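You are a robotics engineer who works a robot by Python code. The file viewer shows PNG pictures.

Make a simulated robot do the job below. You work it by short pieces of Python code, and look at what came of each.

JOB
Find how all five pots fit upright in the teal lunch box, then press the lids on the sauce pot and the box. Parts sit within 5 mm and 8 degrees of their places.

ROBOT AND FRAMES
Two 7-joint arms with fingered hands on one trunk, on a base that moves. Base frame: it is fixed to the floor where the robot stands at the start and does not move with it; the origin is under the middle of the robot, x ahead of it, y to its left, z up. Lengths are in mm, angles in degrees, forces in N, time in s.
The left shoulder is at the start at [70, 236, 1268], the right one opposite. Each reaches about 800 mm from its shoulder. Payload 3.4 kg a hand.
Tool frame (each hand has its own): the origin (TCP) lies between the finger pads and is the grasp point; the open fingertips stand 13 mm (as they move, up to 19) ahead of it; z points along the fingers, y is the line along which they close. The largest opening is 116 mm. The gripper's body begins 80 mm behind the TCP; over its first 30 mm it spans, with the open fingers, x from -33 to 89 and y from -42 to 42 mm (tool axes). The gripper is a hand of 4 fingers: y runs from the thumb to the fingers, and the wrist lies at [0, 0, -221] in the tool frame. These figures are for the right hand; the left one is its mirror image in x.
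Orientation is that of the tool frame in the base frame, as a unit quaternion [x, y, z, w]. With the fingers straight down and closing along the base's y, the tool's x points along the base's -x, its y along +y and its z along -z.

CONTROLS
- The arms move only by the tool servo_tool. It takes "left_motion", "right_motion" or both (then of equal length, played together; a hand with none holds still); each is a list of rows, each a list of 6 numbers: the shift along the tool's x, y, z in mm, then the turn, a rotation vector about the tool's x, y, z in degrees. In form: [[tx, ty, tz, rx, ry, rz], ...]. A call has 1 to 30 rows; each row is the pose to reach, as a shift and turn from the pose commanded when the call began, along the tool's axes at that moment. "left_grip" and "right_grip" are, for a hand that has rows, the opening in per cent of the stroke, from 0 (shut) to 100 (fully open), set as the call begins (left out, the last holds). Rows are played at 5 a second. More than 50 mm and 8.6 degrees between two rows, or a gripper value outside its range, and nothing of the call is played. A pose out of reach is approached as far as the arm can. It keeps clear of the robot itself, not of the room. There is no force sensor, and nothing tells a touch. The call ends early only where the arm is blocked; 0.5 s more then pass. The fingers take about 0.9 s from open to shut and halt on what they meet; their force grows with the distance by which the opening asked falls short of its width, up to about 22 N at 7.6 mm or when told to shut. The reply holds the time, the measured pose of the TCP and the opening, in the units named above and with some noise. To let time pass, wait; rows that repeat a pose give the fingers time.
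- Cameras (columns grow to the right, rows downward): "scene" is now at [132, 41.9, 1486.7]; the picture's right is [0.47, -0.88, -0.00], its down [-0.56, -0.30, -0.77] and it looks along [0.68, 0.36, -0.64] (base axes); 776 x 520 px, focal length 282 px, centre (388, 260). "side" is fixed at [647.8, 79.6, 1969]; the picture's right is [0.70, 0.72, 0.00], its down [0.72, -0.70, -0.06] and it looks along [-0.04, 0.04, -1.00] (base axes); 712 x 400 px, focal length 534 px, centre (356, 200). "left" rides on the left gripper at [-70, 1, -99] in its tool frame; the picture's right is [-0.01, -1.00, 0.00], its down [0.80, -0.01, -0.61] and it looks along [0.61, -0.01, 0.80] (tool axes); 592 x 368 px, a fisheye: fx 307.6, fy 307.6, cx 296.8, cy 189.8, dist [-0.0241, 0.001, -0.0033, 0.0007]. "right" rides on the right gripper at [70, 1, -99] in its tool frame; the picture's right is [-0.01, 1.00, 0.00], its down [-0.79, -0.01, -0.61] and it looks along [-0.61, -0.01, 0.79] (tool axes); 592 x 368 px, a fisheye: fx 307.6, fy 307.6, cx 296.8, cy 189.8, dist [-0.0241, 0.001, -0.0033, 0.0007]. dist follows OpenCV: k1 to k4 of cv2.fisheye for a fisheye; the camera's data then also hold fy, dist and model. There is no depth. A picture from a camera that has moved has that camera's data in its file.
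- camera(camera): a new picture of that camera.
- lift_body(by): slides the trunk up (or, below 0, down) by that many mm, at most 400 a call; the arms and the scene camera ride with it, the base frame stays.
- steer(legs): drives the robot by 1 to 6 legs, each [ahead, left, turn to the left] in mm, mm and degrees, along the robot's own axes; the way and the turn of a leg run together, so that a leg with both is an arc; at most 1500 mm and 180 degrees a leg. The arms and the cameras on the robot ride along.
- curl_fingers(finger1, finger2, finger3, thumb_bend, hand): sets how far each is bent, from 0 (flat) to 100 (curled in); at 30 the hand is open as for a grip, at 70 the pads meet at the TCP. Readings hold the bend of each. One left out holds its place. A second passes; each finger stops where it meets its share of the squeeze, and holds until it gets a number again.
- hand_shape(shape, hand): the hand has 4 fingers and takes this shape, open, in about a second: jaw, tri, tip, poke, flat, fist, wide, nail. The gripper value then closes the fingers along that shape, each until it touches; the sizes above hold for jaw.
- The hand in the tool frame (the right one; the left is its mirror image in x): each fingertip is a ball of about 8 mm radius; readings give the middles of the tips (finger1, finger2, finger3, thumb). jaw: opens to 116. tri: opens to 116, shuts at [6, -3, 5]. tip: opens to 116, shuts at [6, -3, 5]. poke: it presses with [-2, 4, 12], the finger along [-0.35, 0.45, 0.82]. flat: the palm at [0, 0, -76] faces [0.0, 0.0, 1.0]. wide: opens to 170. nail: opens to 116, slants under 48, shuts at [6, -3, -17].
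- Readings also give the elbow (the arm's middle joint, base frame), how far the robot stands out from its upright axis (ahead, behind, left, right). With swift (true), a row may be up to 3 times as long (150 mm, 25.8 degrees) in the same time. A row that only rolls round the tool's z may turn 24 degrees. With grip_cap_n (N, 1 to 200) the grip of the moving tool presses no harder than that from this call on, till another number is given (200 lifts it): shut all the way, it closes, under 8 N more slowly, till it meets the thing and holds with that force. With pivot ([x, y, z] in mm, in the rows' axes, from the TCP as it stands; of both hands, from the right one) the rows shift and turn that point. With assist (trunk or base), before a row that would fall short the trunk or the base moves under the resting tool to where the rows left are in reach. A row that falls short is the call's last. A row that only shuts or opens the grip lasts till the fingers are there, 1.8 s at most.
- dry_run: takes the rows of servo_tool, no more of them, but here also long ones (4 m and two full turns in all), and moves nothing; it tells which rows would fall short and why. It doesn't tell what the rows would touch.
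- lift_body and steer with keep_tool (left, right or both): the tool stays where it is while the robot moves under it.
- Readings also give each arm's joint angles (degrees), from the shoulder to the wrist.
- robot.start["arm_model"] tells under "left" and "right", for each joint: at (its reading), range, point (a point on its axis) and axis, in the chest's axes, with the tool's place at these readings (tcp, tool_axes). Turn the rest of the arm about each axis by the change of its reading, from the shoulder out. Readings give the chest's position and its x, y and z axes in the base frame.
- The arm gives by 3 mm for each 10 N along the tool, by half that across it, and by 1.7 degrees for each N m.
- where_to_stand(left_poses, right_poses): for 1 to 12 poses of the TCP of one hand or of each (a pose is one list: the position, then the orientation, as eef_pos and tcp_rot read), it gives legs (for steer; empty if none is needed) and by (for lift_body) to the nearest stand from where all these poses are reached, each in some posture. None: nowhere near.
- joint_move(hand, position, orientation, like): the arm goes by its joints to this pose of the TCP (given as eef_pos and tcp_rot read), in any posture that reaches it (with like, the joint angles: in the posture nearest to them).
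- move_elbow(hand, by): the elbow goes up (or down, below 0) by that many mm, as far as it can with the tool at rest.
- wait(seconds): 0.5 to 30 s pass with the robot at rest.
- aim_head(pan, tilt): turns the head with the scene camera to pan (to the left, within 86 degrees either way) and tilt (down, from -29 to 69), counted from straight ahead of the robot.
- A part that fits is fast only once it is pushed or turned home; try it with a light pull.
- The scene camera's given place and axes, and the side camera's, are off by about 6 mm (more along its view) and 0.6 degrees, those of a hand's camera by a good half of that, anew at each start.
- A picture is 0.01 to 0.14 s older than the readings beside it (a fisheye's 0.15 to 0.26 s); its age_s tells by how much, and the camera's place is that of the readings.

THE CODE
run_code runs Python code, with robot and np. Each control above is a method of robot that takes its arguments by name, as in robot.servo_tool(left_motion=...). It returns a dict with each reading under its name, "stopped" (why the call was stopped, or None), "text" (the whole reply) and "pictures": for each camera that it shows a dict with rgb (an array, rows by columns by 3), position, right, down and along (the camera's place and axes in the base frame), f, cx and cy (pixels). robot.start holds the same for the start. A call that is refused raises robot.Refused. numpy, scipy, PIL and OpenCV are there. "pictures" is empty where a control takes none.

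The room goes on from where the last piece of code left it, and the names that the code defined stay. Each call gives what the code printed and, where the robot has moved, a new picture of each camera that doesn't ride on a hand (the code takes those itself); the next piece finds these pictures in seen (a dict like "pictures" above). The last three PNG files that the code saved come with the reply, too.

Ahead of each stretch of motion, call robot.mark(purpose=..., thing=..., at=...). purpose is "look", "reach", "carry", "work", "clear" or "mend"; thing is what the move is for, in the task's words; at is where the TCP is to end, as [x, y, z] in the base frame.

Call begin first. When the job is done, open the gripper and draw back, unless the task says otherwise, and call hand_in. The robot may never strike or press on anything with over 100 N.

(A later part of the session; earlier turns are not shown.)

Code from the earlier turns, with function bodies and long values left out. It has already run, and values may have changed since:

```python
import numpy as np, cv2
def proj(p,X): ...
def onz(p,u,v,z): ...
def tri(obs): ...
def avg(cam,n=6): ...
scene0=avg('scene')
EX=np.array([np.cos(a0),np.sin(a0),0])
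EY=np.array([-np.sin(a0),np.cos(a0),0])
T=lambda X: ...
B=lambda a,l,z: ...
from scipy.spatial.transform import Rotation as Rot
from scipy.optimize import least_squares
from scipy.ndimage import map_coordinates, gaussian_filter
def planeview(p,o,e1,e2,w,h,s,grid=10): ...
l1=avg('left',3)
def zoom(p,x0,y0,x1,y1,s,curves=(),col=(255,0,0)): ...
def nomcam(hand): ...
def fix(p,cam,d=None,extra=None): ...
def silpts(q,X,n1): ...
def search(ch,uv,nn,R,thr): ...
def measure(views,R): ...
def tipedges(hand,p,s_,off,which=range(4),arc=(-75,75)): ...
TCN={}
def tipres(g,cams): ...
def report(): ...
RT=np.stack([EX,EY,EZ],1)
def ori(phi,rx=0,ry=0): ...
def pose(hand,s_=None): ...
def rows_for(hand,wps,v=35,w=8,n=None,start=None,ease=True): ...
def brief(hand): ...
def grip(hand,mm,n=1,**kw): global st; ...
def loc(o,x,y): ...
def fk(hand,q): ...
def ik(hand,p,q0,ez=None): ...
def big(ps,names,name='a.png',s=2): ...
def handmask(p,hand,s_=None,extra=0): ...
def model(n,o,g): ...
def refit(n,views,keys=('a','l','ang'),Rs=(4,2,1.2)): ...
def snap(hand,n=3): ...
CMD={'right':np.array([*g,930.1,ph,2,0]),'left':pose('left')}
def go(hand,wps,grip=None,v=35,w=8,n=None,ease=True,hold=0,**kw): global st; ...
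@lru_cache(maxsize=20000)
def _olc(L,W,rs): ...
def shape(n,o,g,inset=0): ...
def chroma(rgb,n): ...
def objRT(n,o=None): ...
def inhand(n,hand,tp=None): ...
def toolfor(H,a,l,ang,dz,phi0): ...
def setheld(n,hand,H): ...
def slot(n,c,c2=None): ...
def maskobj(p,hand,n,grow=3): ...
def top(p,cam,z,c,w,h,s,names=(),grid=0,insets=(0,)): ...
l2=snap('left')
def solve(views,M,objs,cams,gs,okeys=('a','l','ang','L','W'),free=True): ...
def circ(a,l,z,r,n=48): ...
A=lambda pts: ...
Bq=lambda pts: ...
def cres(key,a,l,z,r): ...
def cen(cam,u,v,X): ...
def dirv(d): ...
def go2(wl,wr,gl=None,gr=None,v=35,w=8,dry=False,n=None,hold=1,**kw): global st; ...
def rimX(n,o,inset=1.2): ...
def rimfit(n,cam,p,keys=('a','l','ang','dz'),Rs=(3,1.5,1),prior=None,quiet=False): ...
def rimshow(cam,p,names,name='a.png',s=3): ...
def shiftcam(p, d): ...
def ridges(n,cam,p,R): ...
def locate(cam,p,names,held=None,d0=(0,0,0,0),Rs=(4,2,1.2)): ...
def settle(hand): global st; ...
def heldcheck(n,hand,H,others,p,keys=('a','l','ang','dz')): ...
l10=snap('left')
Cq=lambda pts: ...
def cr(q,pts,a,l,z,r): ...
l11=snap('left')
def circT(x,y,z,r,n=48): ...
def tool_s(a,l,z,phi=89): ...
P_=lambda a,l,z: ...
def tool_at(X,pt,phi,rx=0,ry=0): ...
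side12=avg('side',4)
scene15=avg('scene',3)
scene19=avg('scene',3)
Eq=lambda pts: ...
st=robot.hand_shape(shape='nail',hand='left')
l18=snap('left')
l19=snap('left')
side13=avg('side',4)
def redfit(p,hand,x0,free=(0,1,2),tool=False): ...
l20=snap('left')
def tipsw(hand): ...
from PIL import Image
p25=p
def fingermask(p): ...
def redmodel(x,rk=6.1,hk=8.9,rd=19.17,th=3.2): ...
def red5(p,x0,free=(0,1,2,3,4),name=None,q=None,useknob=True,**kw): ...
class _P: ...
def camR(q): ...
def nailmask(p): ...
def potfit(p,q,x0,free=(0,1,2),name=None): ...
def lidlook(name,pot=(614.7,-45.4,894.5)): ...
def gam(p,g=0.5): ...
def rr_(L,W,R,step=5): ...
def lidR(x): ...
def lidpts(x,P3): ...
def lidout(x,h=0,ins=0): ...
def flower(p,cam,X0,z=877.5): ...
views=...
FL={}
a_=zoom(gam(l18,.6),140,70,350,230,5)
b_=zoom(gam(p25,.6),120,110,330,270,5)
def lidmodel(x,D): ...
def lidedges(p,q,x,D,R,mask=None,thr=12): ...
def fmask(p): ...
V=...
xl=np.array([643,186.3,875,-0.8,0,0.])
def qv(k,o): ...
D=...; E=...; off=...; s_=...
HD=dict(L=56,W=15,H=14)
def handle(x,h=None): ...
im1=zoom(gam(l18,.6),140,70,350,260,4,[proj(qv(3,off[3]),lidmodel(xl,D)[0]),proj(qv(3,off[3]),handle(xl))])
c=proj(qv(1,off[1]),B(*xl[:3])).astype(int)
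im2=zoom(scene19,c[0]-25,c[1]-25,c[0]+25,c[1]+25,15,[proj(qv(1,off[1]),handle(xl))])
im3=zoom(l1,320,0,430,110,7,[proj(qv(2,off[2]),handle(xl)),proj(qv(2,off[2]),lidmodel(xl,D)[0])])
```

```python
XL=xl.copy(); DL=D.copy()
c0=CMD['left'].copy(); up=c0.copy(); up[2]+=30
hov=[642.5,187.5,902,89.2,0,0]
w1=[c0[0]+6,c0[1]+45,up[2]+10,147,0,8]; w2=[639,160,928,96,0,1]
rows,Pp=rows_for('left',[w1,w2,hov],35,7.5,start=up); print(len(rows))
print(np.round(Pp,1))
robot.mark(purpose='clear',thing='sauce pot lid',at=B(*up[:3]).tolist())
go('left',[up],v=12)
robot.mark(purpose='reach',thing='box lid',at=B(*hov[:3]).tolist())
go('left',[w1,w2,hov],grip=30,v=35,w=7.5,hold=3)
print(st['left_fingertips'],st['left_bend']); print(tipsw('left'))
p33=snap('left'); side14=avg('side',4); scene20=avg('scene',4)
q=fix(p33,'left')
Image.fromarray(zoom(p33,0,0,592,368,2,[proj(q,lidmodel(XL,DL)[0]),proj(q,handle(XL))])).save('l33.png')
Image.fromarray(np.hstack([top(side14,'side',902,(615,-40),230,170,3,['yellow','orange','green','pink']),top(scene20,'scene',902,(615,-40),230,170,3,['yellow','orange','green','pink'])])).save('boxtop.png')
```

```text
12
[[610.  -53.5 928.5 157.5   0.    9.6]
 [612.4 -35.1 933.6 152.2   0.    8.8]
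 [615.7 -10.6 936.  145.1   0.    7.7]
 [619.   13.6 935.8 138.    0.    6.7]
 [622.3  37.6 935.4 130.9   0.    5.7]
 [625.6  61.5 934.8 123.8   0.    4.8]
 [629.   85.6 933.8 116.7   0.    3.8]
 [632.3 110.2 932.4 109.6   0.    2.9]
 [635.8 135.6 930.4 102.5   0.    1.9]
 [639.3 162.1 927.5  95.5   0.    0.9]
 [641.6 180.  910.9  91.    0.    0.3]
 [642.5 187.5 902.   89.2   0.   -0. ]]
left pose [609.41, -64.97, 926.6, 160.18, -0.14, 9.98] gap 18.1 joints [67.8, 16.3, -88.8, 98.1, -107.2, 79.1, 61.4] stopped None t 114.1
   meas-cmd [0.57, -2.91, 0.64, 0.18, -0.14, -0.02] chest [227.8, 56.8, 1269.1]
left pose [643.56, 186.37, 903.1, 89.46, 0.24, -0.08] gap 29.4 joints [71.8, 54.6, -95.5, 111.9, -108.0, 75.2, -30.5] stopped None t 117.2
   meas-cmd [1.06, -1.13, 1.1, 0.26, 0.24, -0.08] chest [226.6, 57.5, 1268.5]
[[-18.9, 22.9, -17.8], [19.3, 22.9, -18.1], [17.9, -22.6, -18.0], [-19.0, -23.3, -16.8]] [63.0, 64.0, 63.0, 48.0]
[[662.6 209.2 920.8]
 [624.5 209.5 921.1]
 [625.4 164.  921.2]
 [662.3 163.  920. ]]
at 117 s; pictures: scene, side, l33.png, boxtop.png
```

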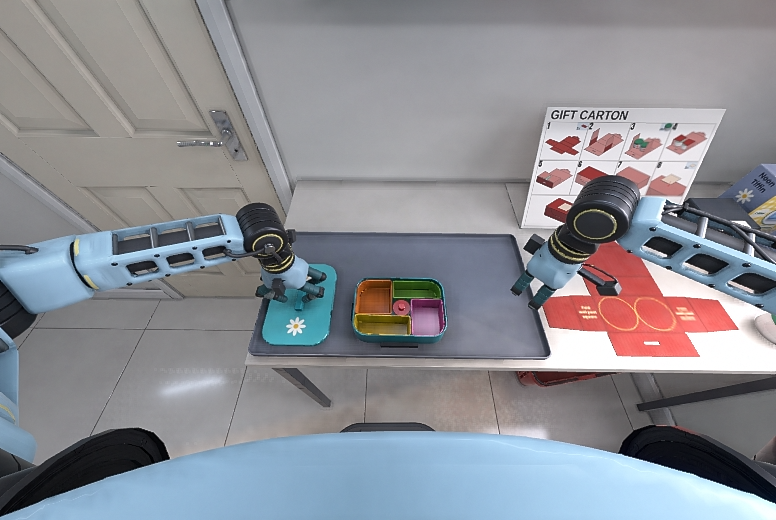

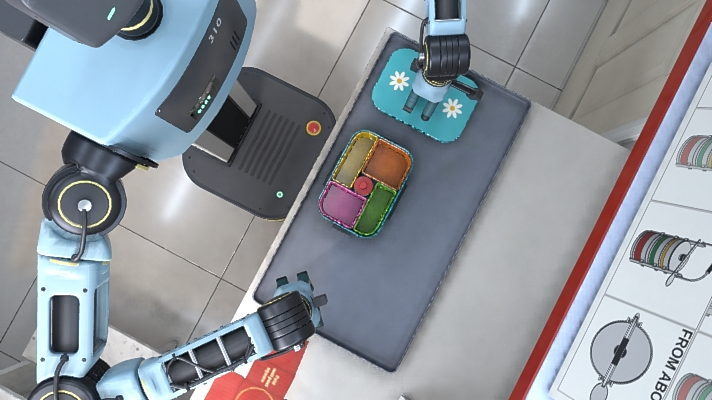

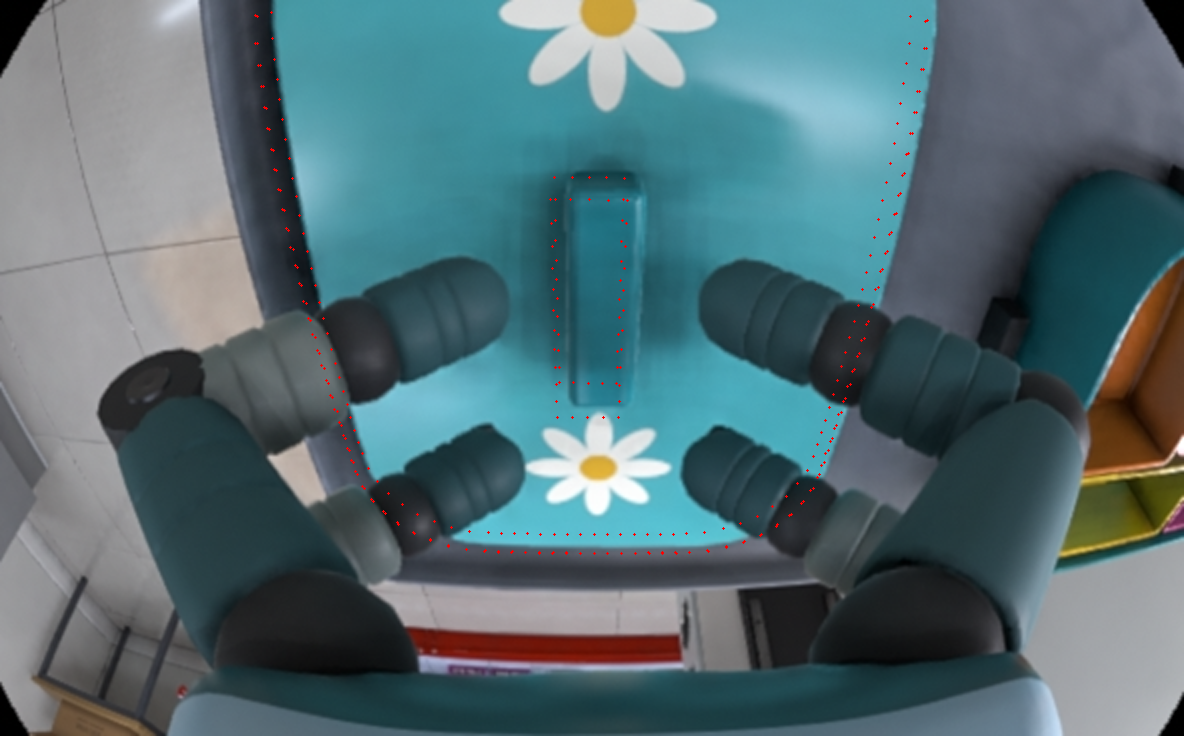

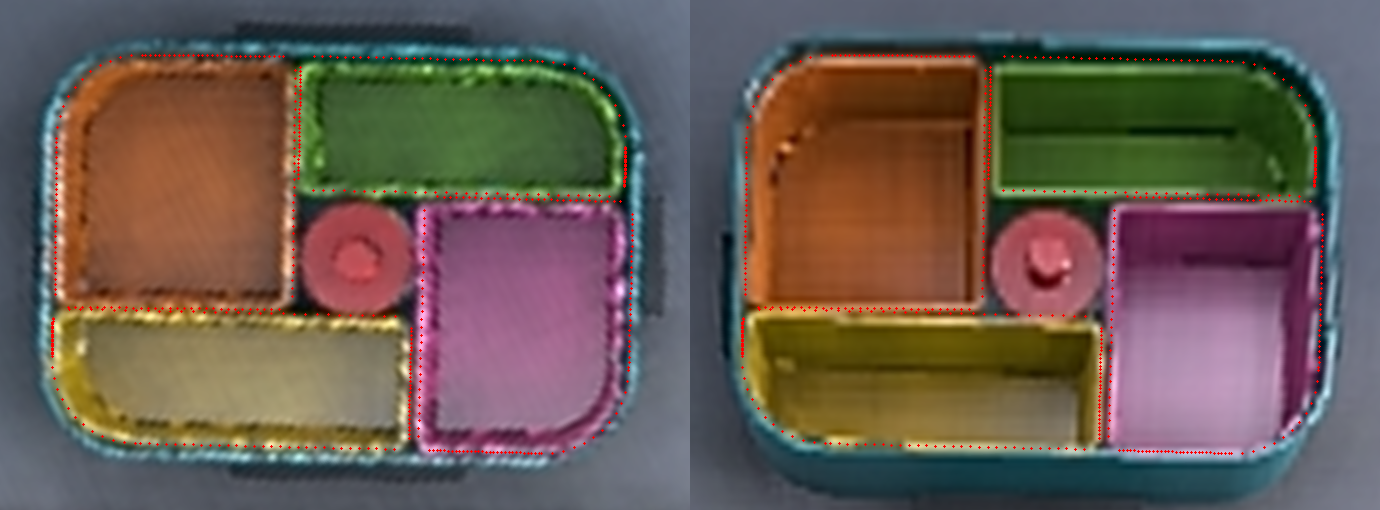

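```python
def flowerpix(p,q,x,sgn):
    X0=lidpts(x,[[sgn*FD,0,0]])[0]; R=lidR(x)
    im=planeview(q,X0,R[:,0],R[:,1],24,24,6,0).astype(float); y=np.clip((im[...,0]-im[...,2]-30)/40,0,1)
    if y.sum()<2000: return None
    vv,uu=np.mgrid[:144,:144]; u=(y*uu).sum()/y.sum(); v=(y*vv).sum()/y.sum()
    return proj(q,X0+R[:,0]*(u-72)/6+R[:,1]*(v-72)/6),y.sum()/36
FD=62.0
def lidfit(p,q,x0,D,free=(0,1,2,3),mask=None,fl=(1,-1),Rs=(10,4,2),freeD=(),prior=None):
    x=np.array(x0,float); D=np.array(D,float); nf=len(free)
    for R in Rs:
        e=lidedges(p,q,x,D,R,mask); F=[(s,flowerpix(p,q,x,s)) for s in fl]; F=[(s,r) for s,r in F if r is not None]
        def f(y):
            xx=x.copy(); xx[list(free)]=y[:nf]; DD=D.copy(); DD[list(freeD)]=y[nf:]; X,_=lidmodel(xx,DD)
            r=((proj(q,X[e[:,0].astype(int)])-e[:,1:3])*e[:,3:5]).sum(1)
            for s,(uv,_) in F: r=np.r_[r,np.tile(proj(q,lidpts(xx,[[s*FD,0,0]])[0])-uv,4)]
            return r
        s_=least_squares(f,np.r_[x[list(free)],D[list(freeD)]],loss='cauchy',f_scale=.6); x[list(free)]=s_.x[:nf]; D[list(freeD)]=s_.x[nf:]
    print('lid',np.round(x,2).tolist(),np.round(D,1).tolist(),len(e),[round(r[1]) for s,r in F],np.median(np.abs(s_.fun)).round(2),np.round(s_.fun[-8*len(F)::8],2))
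    return x,D,e
def fm2(p):
    f=p['rgb'].astype(float); lidc=(f[...,1]+f[...,2])/2
    m=((lidc<118)&(f[...,1]-f[...,0]>6)&(f[...,2]-f[...,1]<12))&(np.arange(368)[:,None]>120)
    m=cv2.morphologyEx(m.astype(np.uint8),cv2.MORPH_OPEN,np.ones((5,5),np.uint8))
    return cv2.dilate(m,np.ones((9,9),np.uint8))>0
q=fix(p33,'left'); m33=fm2(p33); m33[140:225,130:200]=True; m33[140:225,400:470]=True
x0=XL.copy(); x0[1]-=3
xa,Da,e=lidfit(p33,q,x0,DL,mask=m33,fl=(-1,))
xb,Db,e=lidfit(p33,q,xa,DL,mask=m33,fl=(-1,),freeD=(0,1))
def totool(q,x,hand='left'):
    tq=fix(TCN[hand],hand); M=camR(tq)@camR(q).T
    return tq['position']+M@(B(*x[:3])-q['position']), M@lidR(x)
for x in(xa,xb):
    t,R=totool(q,x); print(t,np.round(R,4))
Image.fromarray(zoom(p33,0,0,592,368,2,[proj(q,lidmodel(xb,Db)[0]),proj(q,handle(xb)),proj(q,lidpts(xb,[[FD,0,0],[-FD,0,0]]))])).save('l33.png')
```

```text
lid [643.55, 183.65, 873.0, -0.77, 0.0, 0.0] [208.0, 149.0, 38.6, 9.5] 49 [106] 0.16 [-0.1]
lid [645.02, 183.68, 875.37, -0.77, 0.0, 0.0] [204.5, 146.3, 38.6, 9.5] 49 [102] 0.14 [-0.1]
[ 1.4 -0.4 29.6] [[-1. -0. -0.]
 [-0.  1. -0.]
 [ 0. -0. -1.]]
[-0.1 -0.4 27.2] [[-1. -0. -0.]
 [-0.  1. -0.]
 [ 0. -0. -1.]]
at 117 s; pictures: l33.png
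```

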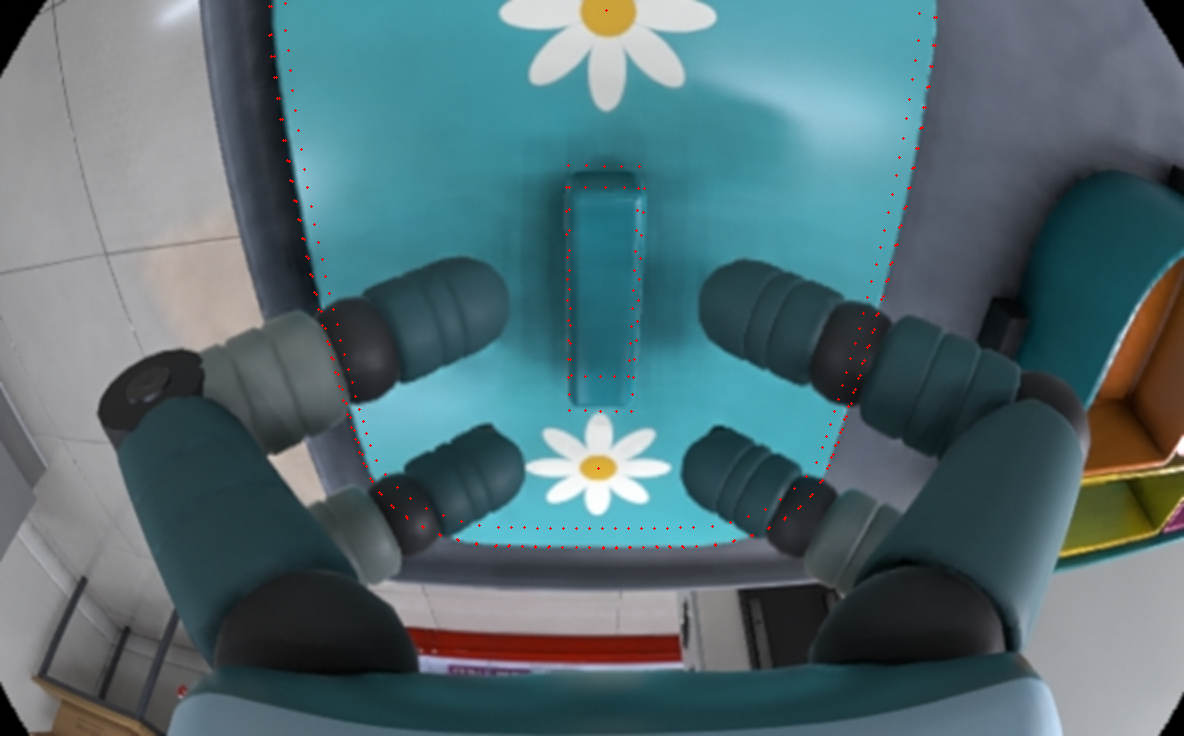

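```python
DL=np.array([204.8,146.2,36.8,10.0])
tgt=CMD['left'].copy(); tgt[2]-=32.5; tgt[1]-=0.3
robot.mark(purpose='reach',thing='box lid',at=B(*tgt[:3]).tolist())
go('left',[tgt],v=10,hold=2)
print(st['left_fingertips'],st['left_bend']); print(tipsw('left'))
p34=snap('left'); q=fix(p34,'left')
m34=fm2(p34); m34[140:225,130:200]=True; m34[140:225,400:470]=True
tq=fix(TCN['left'],'left')
def fromtool(q,t,Rt_):
    M=camR(q)@camR(tq).T; c=T(q['position']+M@(np.array(t)-tq['position'])); R=RT.T@M@Rt_
    ang=np.degrees(np.arctan2(R[1,0]-R[0,1],R[0,0]+R[1,1])); rv=np.degrees((Rot.from_euler('z',-ang,degrees=True)*Rot.from_matrix(R)).as_rotvec())
    return np.array([*c,ang,rv[0],rv[1]])
t33,R33=totool(fix(p33,'left'),xb)
x0=fromtool(q,t33+[0,0.3,-32.5],R33); print(x0)
xc,_,e=lidfit(p34,q,x0,DL,mask=m34,fl=(-1,1),Rs=(6,3,2))
print(totool(q,xc)[0])
Image.fromarray(zoom(p34,0,0,592,368,2,[proj(q,lidmodel(xc,DL)[0]),proj(q,handle(xc)),proj(q,lidpts(xc,[[FD,0,0],[-FD,0,0]]))])).save('l34.png')
```

```text
left pose [642.7, 186.65, 869.5, 89.01, 0.13, -0.1] gap 29.4 joints [68.5, 52.6, -97.1, 108.3, -110.9, 71.6, -31.2] stopped None t 118.9
   meas-cmd [0.2, -0.55, 0.0, -0.19, 0.13, -0.1] chest [226.6, 57.5, 1268.5]
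[[-18.9, 22.9, -17.8], [19.3, 22.9, -18.1], [17.9, -22.6, -18.0], [-19.0, -23.3, -16.8]] [63.0, 64.0, 63.0, 48.0]
[[662.  209.3 887.3]
 [623.8 209.9 887.5]
 [624.4 164.4 887.5]
 [661.3 163.1 886.4]]
[642.4 185.5 874.4  -1.1   0.1   0.2]
lid [643.67, 185.28, 874.93, -0.86, 0.08, 0.24] [204.8, 146.2, 36.8, 10.0] 49 [100, 78] 0.28 [-0.2 -0.5]
[-1.4 -0.3 -5.8]
at 119 s; pictures: scene, side, l34.png
```

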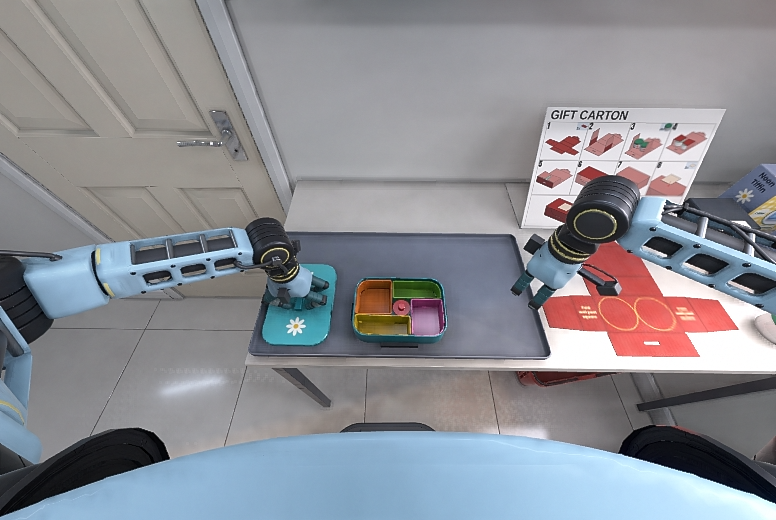

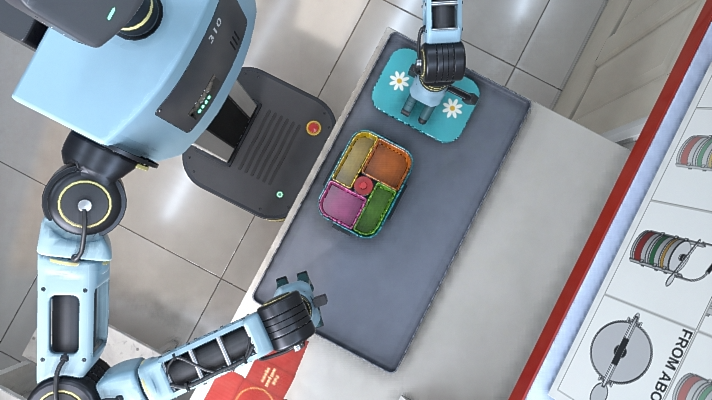

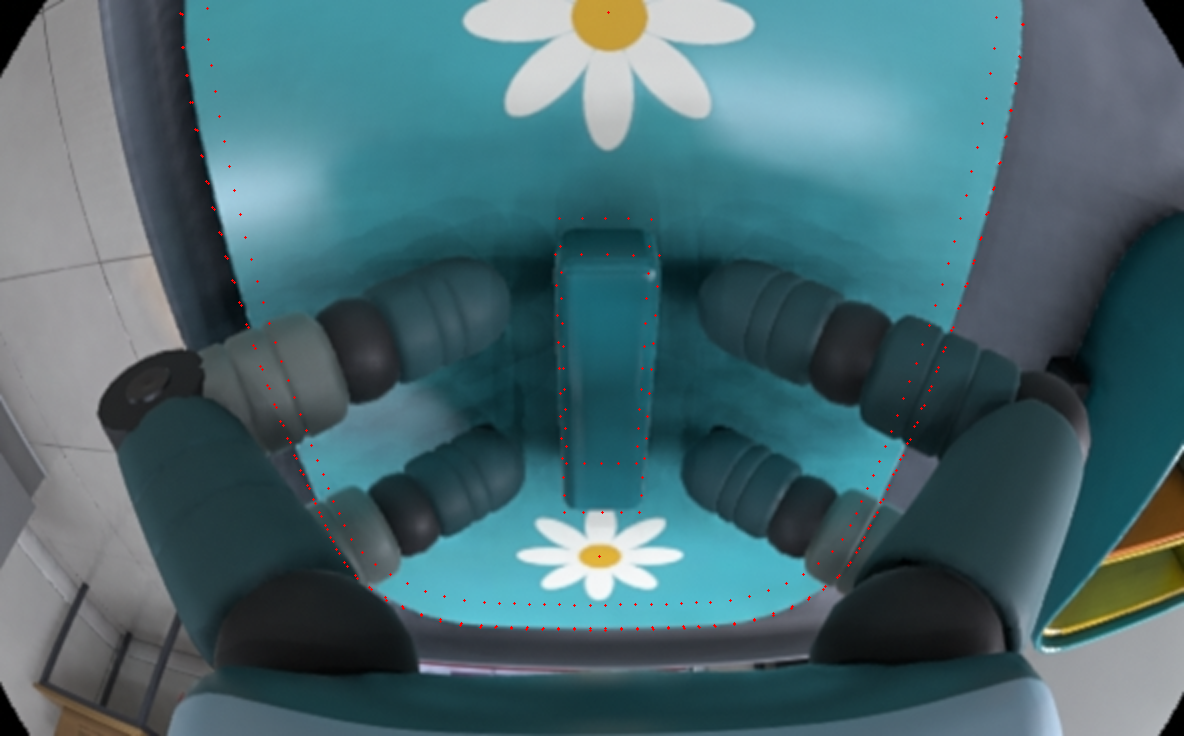

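```python
tgt=CMD['left'].copy(); tgt[2]-=1.2
go('left',[tgt],grip=0,n=1,hold=4,grip_cap_n=16)
print(st['left_fingertips'],st['left_bend'])
def lidinhand(name,t0,R0):
    p=snap('left'); q=fix(p,'left'); m=fm2(p); m[140:225,130:215]=True; m[140:225,385:470]=True
    x0=fromtool(q,t0,R0)
    x,_,e=lidfit(p,q,x0,DL,free=(0,1,2,3,4,5),mask=m,fl=(-1,1),Rs=(6,3,2))
    t,R=totool(q,x); print('in tool',t,'rot',np.degrees(Rot.from_matrix(np.diag([-1,1,-1.])@R).as_rotvec()).round(2))
    Image.fromarray(zoom(p,0,0,592,368,2,[proj(q,lidmodel(x,DL)[0]),proj(q,handle(x)),proj(q,lidpts(x,[[FD,0,0],[-FD,0,0]]))])).save(name)
    return p,x,t,R
t34,R34=totool(q,xc)
p35,x35,t35,R35=lidinhand('l35.png',t34+[0,0,-1],R34)
```

```text
left pose [643.4, 186.52, 866.2, 89.01, 0.13, -0.1] gap 11.2 joints [68.3, 52.4, -97.2, 108.1, -111.1, 71.4, -31.2] stopped None t 120.4
   meas-cmd [0.9, -0.68, -2.1, -0.19, 0.13, -0.1] chest [226.6, 57.7, 1268.4]
[[-18.5, 14.4, -17.7], [19.0, 13.6, -18.1], [19.0, -12.9, -18.2], [-19.3, -12.9, -17.6]] [72.0, 72.0, 72.0, 48.0]
lid [643.71, 185.11, 872.94, -0.67, 0.1, -0.26] [204.8, 146.2, 36.8, 10.0] 47 [104, 77] 0.13 [-0.1  0. ]
in tool [ 0.3  0.1 -7.4] rot [ 0.4 -0.3  0.5]
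at 120 s; pictures: scene, side, l35.png
```

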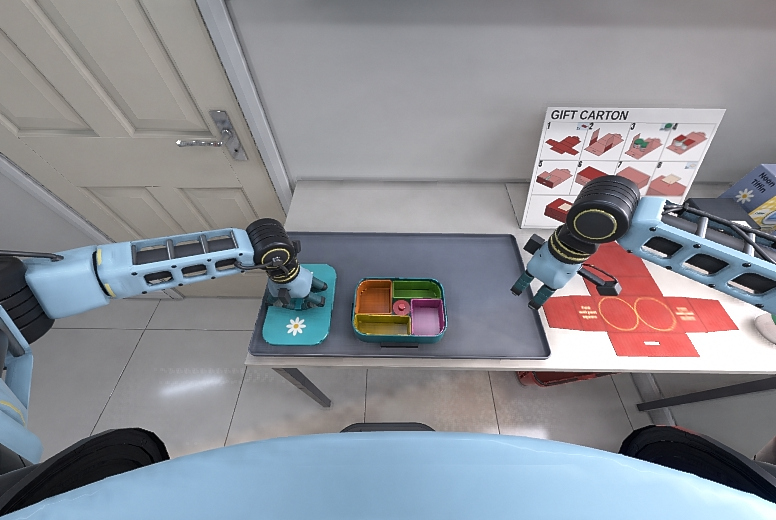

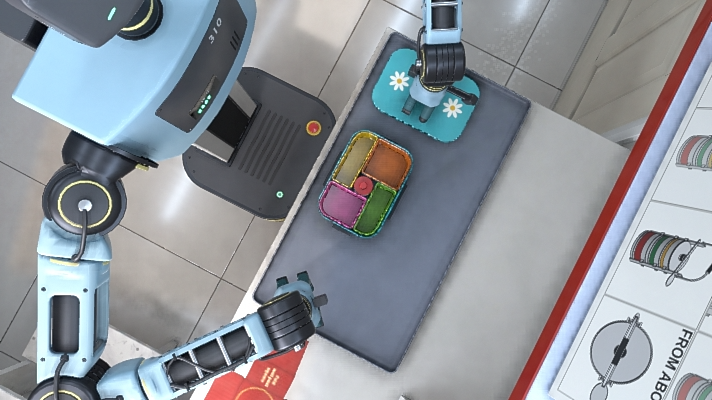

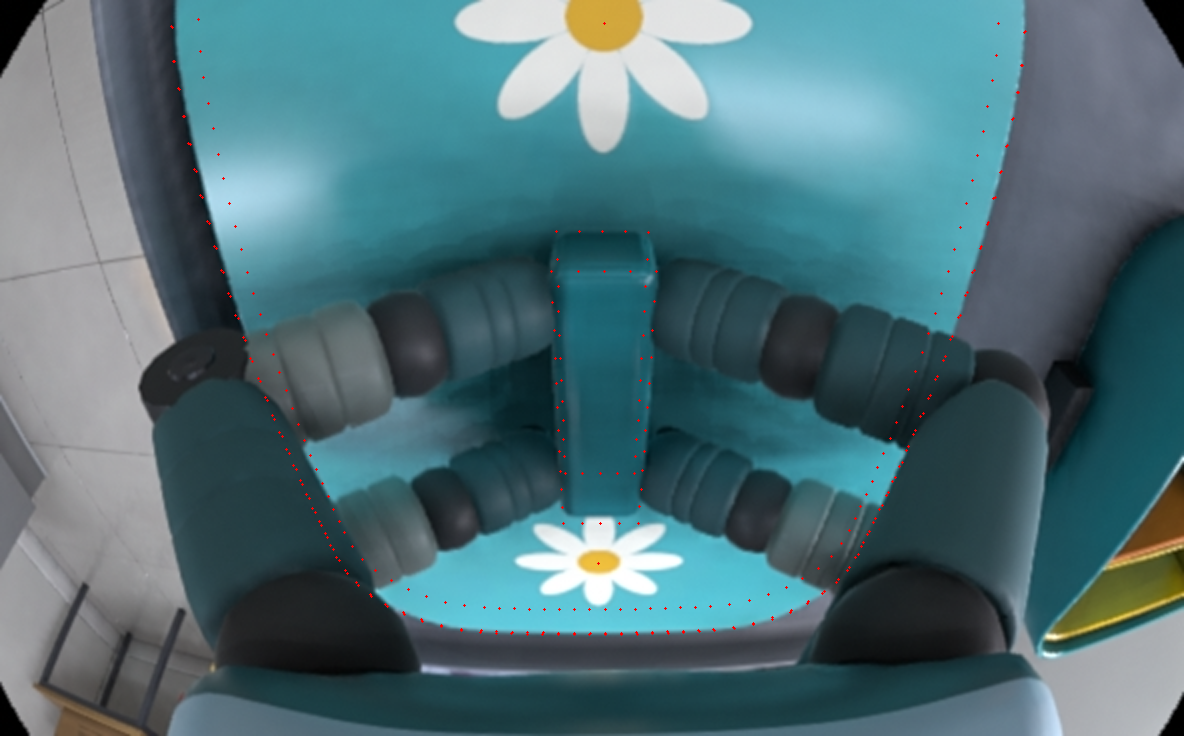

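```python
c0=CMD['left'].copy()
w0=c0.copy(); w0[2]+=22
w1=c0.copy(); w1[2]=929; w1[1]-=8; w1[0]-=1; w1[3]+=3
robot.mark(purpose='carry',thing='box lid',at=B(615.4,-39.9,902).tolist())
go('left',[w0,w1],v=14,hold=1)
print(st['left_fingertips'],st['left_bend'])
p36,x36,t36,R36=lidinhand('l36.png',t35,R35)
r28=snap('right'); Image.fromarray(cv2.resize(r28['rgb'],None,fx=2,fy=2,interpolation=cv2.INTER_CUBIC)).save('r28.png')
```

```text
left pose [640.24, 177.46, 929.6, 92.13, 0.02, -0.11] gap 11.2 joints [74.0, 54.7, -93.9, 114.8, -106.0, 78.4, -25.9] stopped None t 122.2
   meas-cmd [-1.26, -1.74, 0.6, -0.07, 0.02, -0.11] chest [226.5, 57.1, 1270.0]
[[-18.5, 14.4, -17.7], [19.0, 13.6, -18.1], [19.0, -12.9, -18.2], [-19.3, -12.9, -17.6]] [72.0, 72.0, 72.0, 48.0]
lid [641.56, 176.72, 936.07, 2.83, -0.82, -0.11] [204.8, 146.2, 36.8, 10.0] 42 [103, 79] 0.21 [0.1 0. ]
in tool [ 0.3 -0.1 -7.7] rot [-0.6  0.1  0.7]
at 122 s; pictures: scene, side, l36.png, r28.png
```

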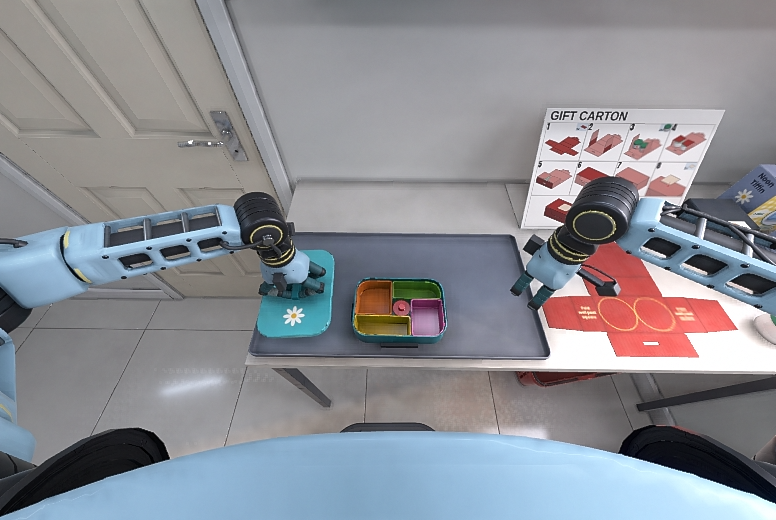

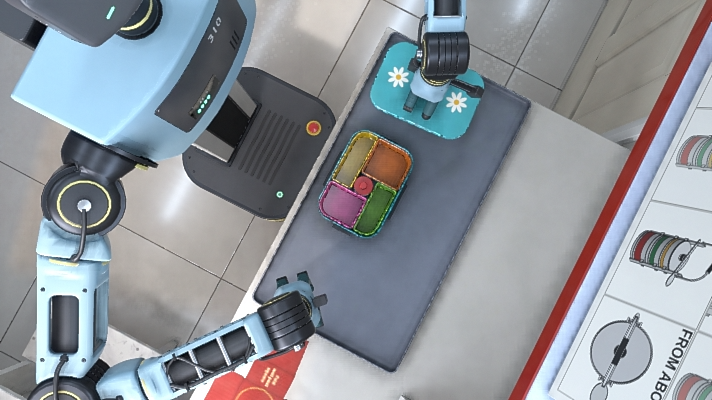

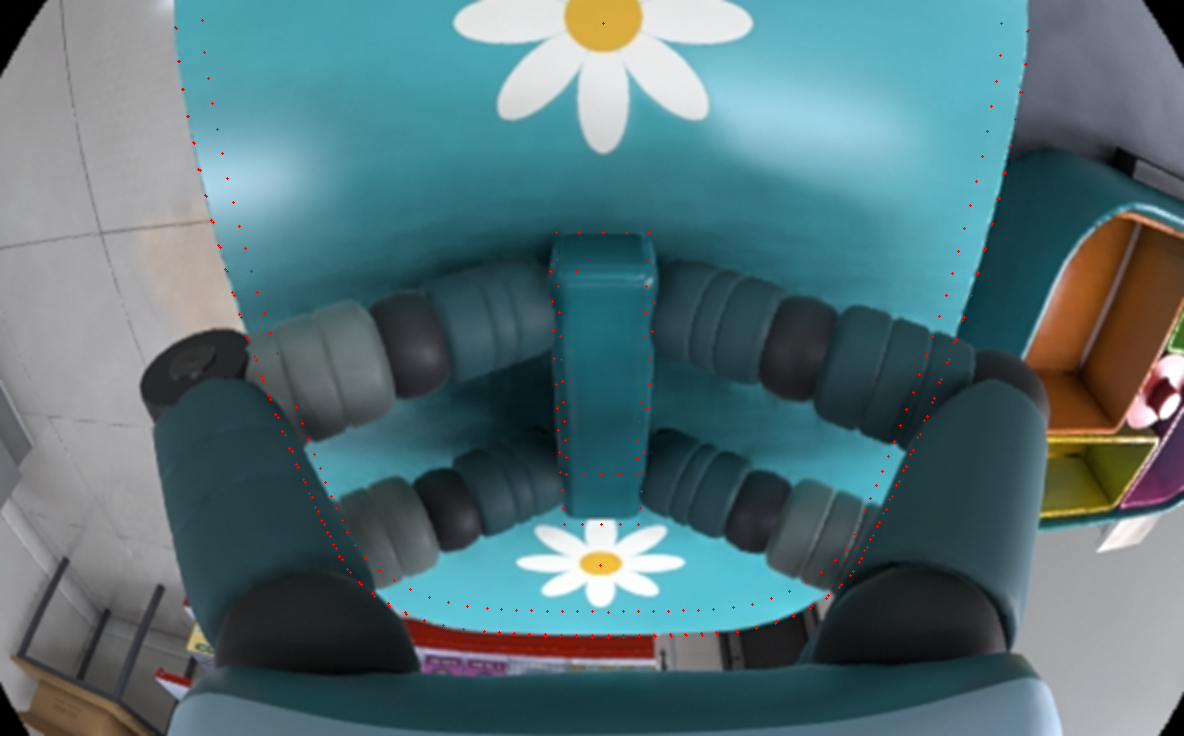

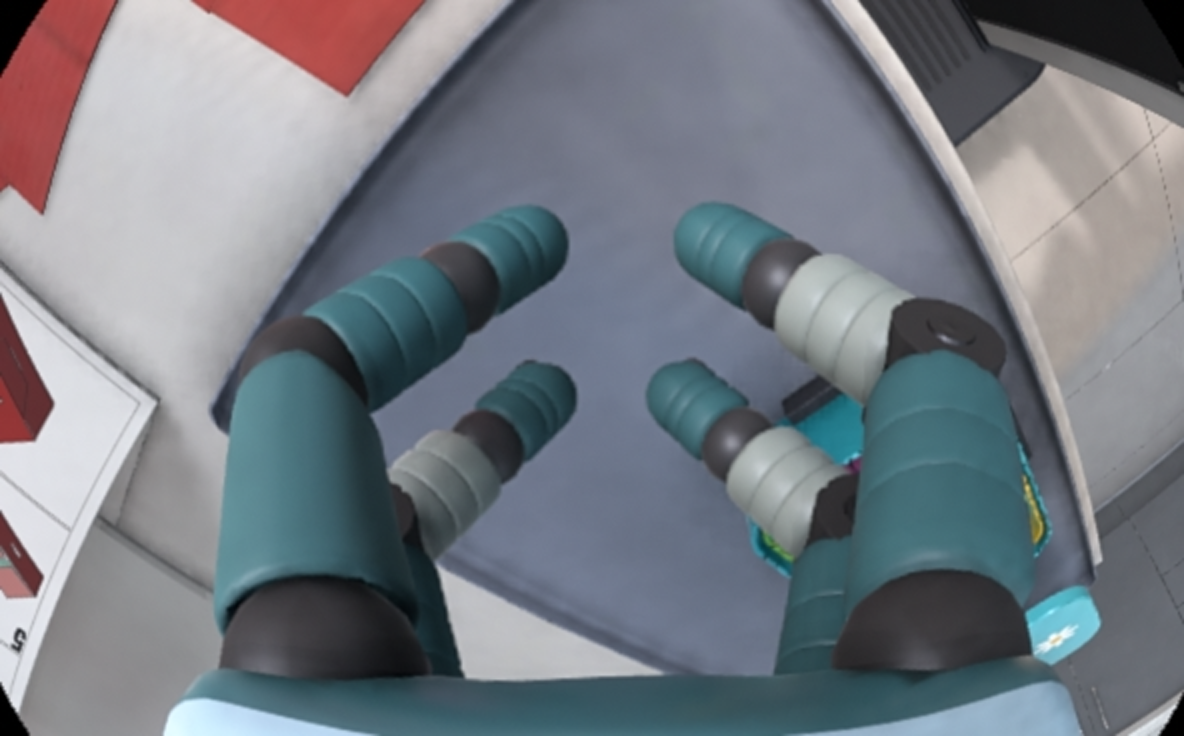

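```python
side15=avg('side',8); scene21=avg('scene',8)
hov=[615.6,-38.6,922,178.8,0,0]
w1=[618,-12,931,168,0,0]
rows,Pp=rows_for('left',[w1,hov],30,7,start=CMD['left']); print(len(rows)); print(robot.dry_run(left_motion=rows)['text'][:200])
go('left',[w1,hov],v=30,w=7,hold=3)
print(st['left_fingertips'],st['left_bend'])
p37,x37,t37,R37=lidinhand('l37.png',t36,R36)
side16=avg('side',8); scene22=avg('scene',8); r29=snap('right')
Image.fromarray(zoom(scene22,335,250,465,360,8)).save('sc22.png')
Image.fromarray(zoom(side16,300,110,430,255,7)).save('sd16.png')
```

```text
15
every row is in reach
left fingertips at the last pose, as now bent (base frame): [[577.0, 172.0, 940.0], [590.0, 136.0, 940.0], [614.0, 144.0, 940.0], [603.0, 180.0, 940.0]]
left pose [616.08, -42.63, 920.9, 178.81, -0.3, 0.36] gap 11.2 joints [66.9, 13.9, -88.7, 96.8, -112.7, 88.1, 81.5] stopped None t 125.9
   meas-cmd [0.48, -4.03, -1.1, 0.01, -0.3, 0.36] chest [229.1, 56.2, 1268.8]
[[-18.5, 14.4, -17.7], [19.0, 13.6, -18.1], [19.0, -13.5, -19.1], [-19.3, -12.9, -17.6]] [72.0, 72.0, 72.0, 48.0]
lid [616.5, -43.99, 926.84, 89.15, -0.5, 0.53] [204.8, 146.2, 36.8, 10.0] 33 [97, 76] 0.14 [-0.  0.]
in tool [ 0.3 -0.1 -6.9] rot [-0.6  0.3  0.6]
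at 126 s; pictures: scene, side, l37.png, sc22.png, sd16.png
```

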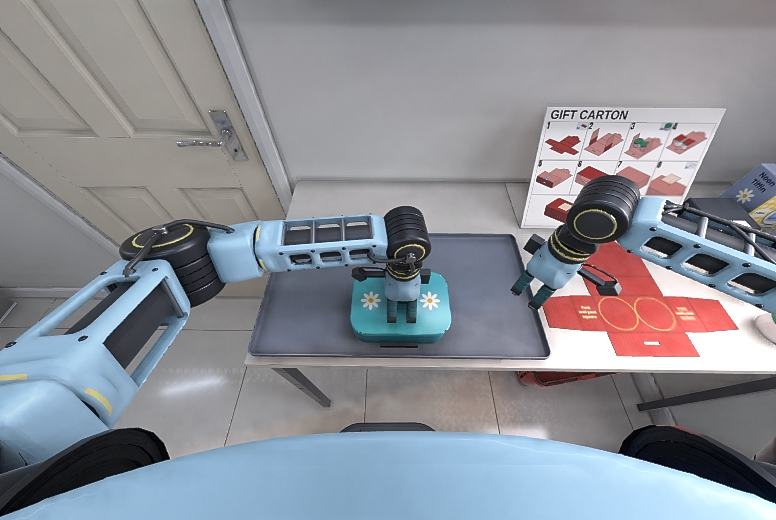

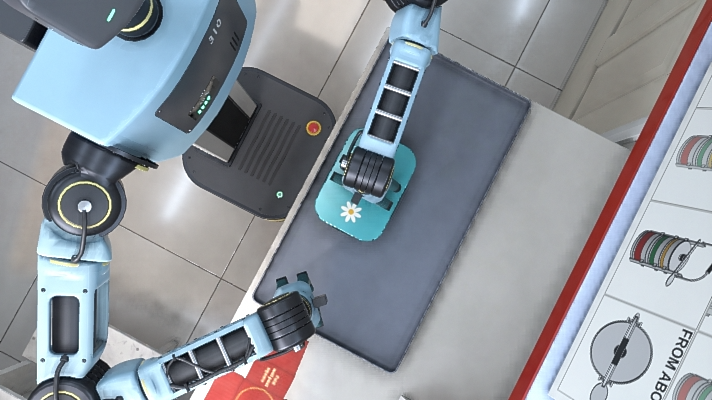

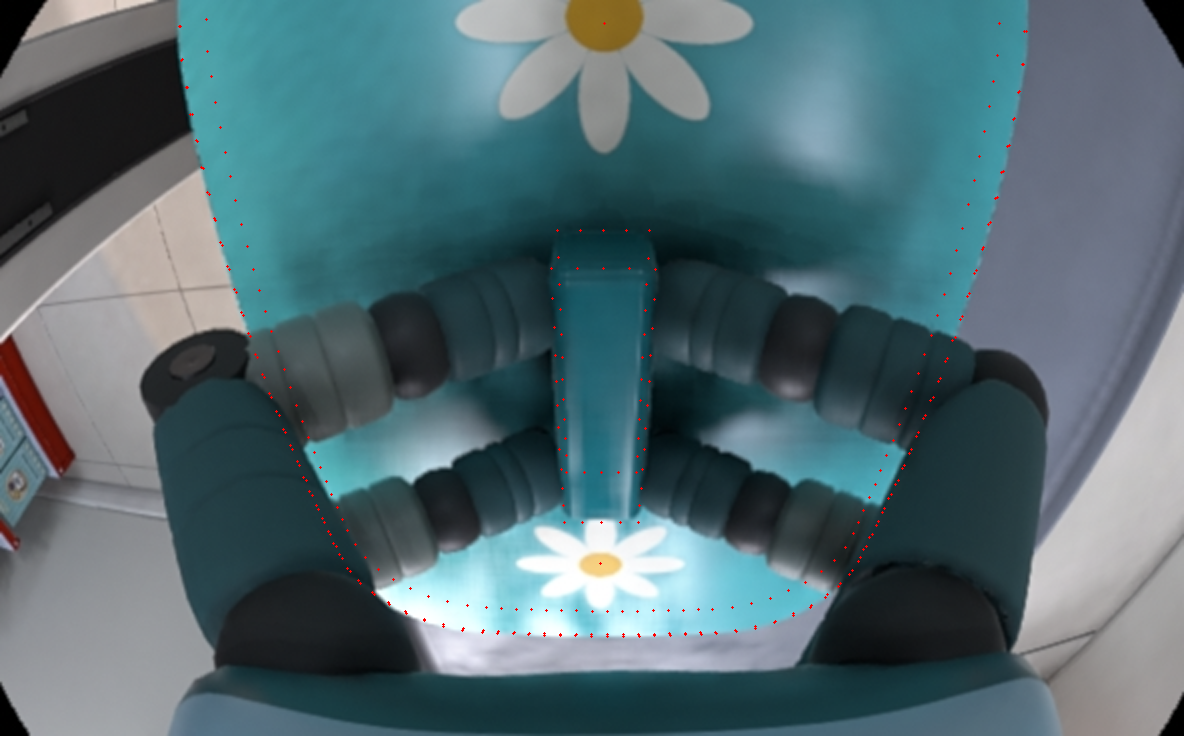

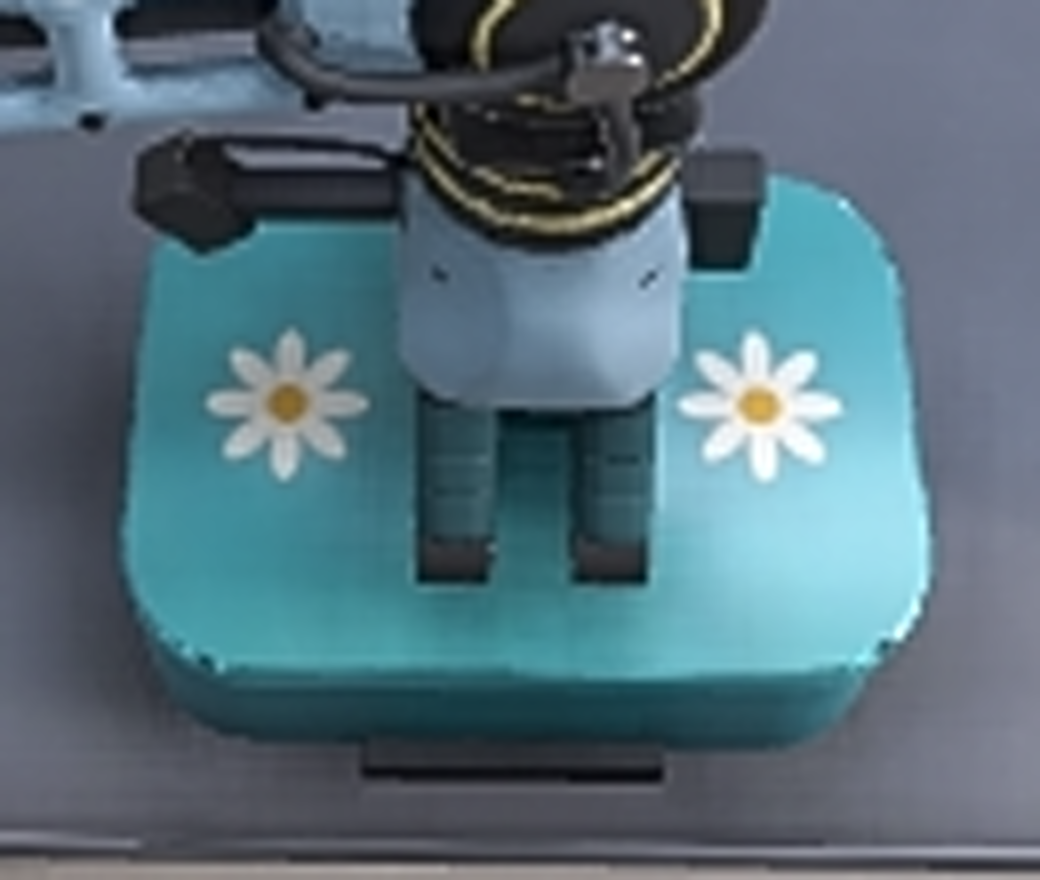

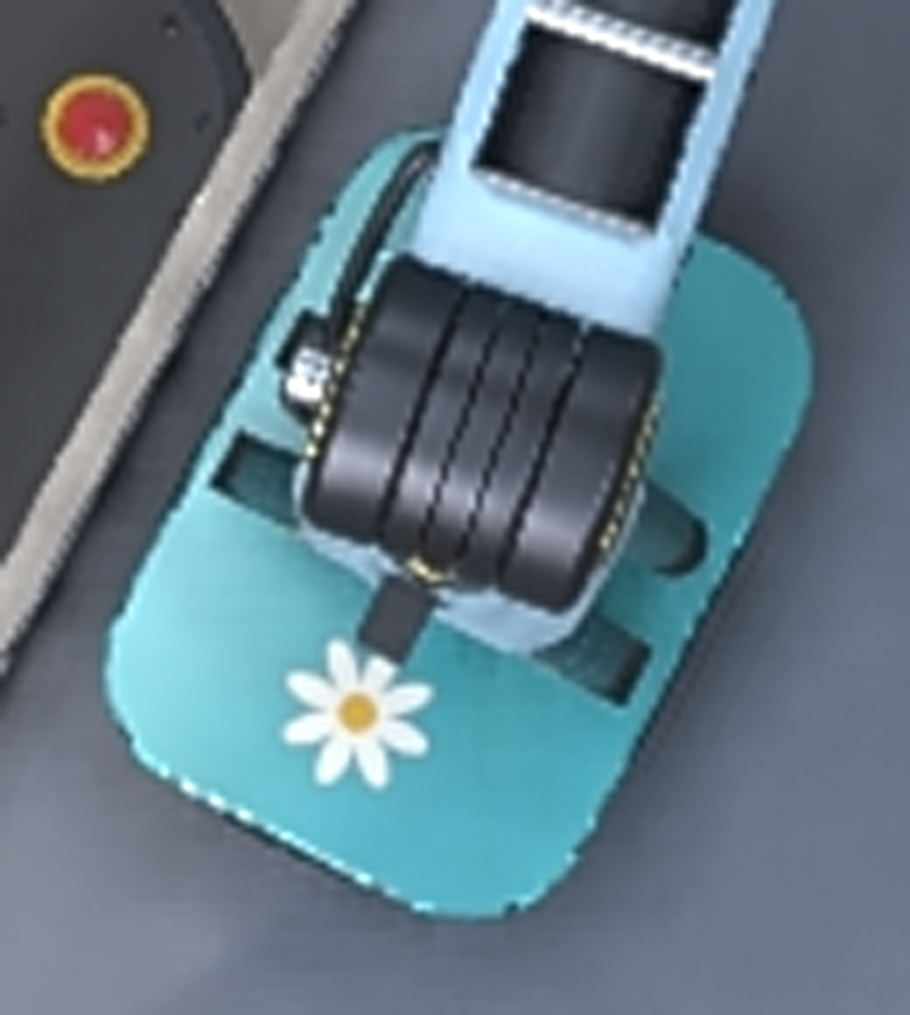

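```python
def boxmodel(x,D):
    pts,_=rr_(D[0],D[1],D[2]); pb,_=rr_(D[0]-2.6,D[1]-2.6,D[2]-1.3)
    return np.vstack([lidpts(x,np.c_[pts,np.zeros(len(pts))]),lidpts(x,np.c_[pb,np.full(len(pts),-41.5)])]),len(pts)
def tealch(p): 
    f=p['rgb'].astype(float); return gaussian_filter((f[...,1]+f[...,2])/2-f[...,0],.5)
def silfit(p,q,mod,x0,D,free,freeD=(),mask=None,Rs=(3,2,1.5),thr=10,chf=tealch,name=None,sel=None,s=6):
    ch=chf(p); x=np.array(x0,float); D=np.array(D,float); nf=len(free)
    for R in Rs:
        X,n1=mod(x,D); e=[]
        for i,uv,nn in silpts(q,X,n1):
            if sel is not None and not sel(X[i]): continue
            r=search(ch,uv,nn,R,thr)
            if r is None or (mask is not None and mask[int(round(r[1])),int(round(r[0]))]): continue
            e.append([i,*r,*nn])
        e=np.array(e)
        def f(y):
            xx=x.copy(); xx[list(free)]=y[:nf]; DD=D.copy(); DD[list(freeD)]=y[nf:]; X,_=mod(xx,DD)
            return ((proj(q,X[e[:,0].astype(int)])-e[:,1:3])*e[:,3:5]).sum(1)
        s_=least_squares(f,np.r_[x[list(free)],D[list(freeD)]],loss='cauchy',f_scale=.3); x[list(free)]=s_.x[:nf]; D[list(freeD)]=s_.x[nf:]
    print(np.round(x,2).tolist(),np.round(D,1).tolist(),len(e),np.median(np.abs(s_.fun)).round(2))
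    if name:
        c=proj(q,B(*x[:3])).astype(int); Image.fromarray(zoom(p,c[0]-65,c[1]-65,c[0]+65,c[1]+65,s,[e[:,1:3]],(255,0,0))).save(name)
    return x,D,e
def polymask(p,polys):
    m=np.zeros(p['rgb'].shape[:2],np.uint8)
    for pl in polys: cv2.fillPoly(m,[np.array(pl,np.int32)],1)
    return m>0
bx0=[615.4,-39.9,907.4,89.05,0,0]; DB=[199.3,139.4,33.5]
print('side box'); bs,DBs,_=silfit(side15,fix(side15,'side'),boxmodel,bx0,DB,(0,1,3),(0,1,2),name='z1.png')
ms=polymask(side16,[[(360,120),(404,120),(402,150),(360,145)]])
print('side lid'); ls,DLs,_=silfit(side16,fix(side16,'side'),lidmodel,[616,-42,927.5,89.1,0,0],DL,(0,1,3),(0,1,2),mask=ms,name='z2.png')
print('side lid on tray'); silfit(side13,fix(side13,'side'),lidmodel,XL,DL,(0,1,3),(0,1,2))
print('scene box'); bc,DBc,_=silfit(scene21,fix(scene21,'scene'),boxmodel,bx0,DB,(0,1,3),(0,1),name='z3.png')
print(T(fix(scene21,'scene')['position']),T(fix(scene22,'scene')['position']))
q=fix(scene22,'scene')
xx=np.array([616,-42,927.5,89.1,0,0]); fl=[flowerpix(scene22,q,xx,s) for s in(1,-1)]; print(fl)
print([T(onz(q,*f[0],927.5)) for f in fl])
qd=fix(side16,'side'); fs=flowerpix(side16,qd,xx,-1); print(T(onz(qd,*fs[0],927.5)))
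X,res=tri([(q,*fl[1][0]),(qd,*fs[0])]); print(T(X),res)
```

```text
side box
[615.32, -38.38, 907.4, 88.69, 0.0, 0.0] [202.9, 142.2, 35.0] 107 0.11
side lid
[616.48, -40.78, 927.5, 89.35, 0.0, 0.0] [204.6, 145.7, 36.3, 10.0] 98 0.1
side lid on tray
[642.89, 186.98, 874.33, -0.74, 0.0, 0.0] [204.7, 143.9, 36.0, 10.0] 114 0.09
scene box
[616.31, -38.87, 907.4, 89.05, 0.0, 0.0] [203.6, 140.7, 33.5] 111 0.15
[ 349.2  -15.5 1468.2] [ 349.5  -16.9 1466.1]
[(array([370.5, 300. ]), np.float64(67.76111111111112)), (array([429.5, 300.3]), np.float64(100.40902777777778))]
[array([616.1,  20.6, 927.5]), array([ 615.4, -103.7,  927.5])]
[ 615.9 -102.6  927.5]
[ 615.7 -103.2  927.3] [0.6, 0.6]
at 126 s; pictures: z1.png, z2.png, z3.png
```

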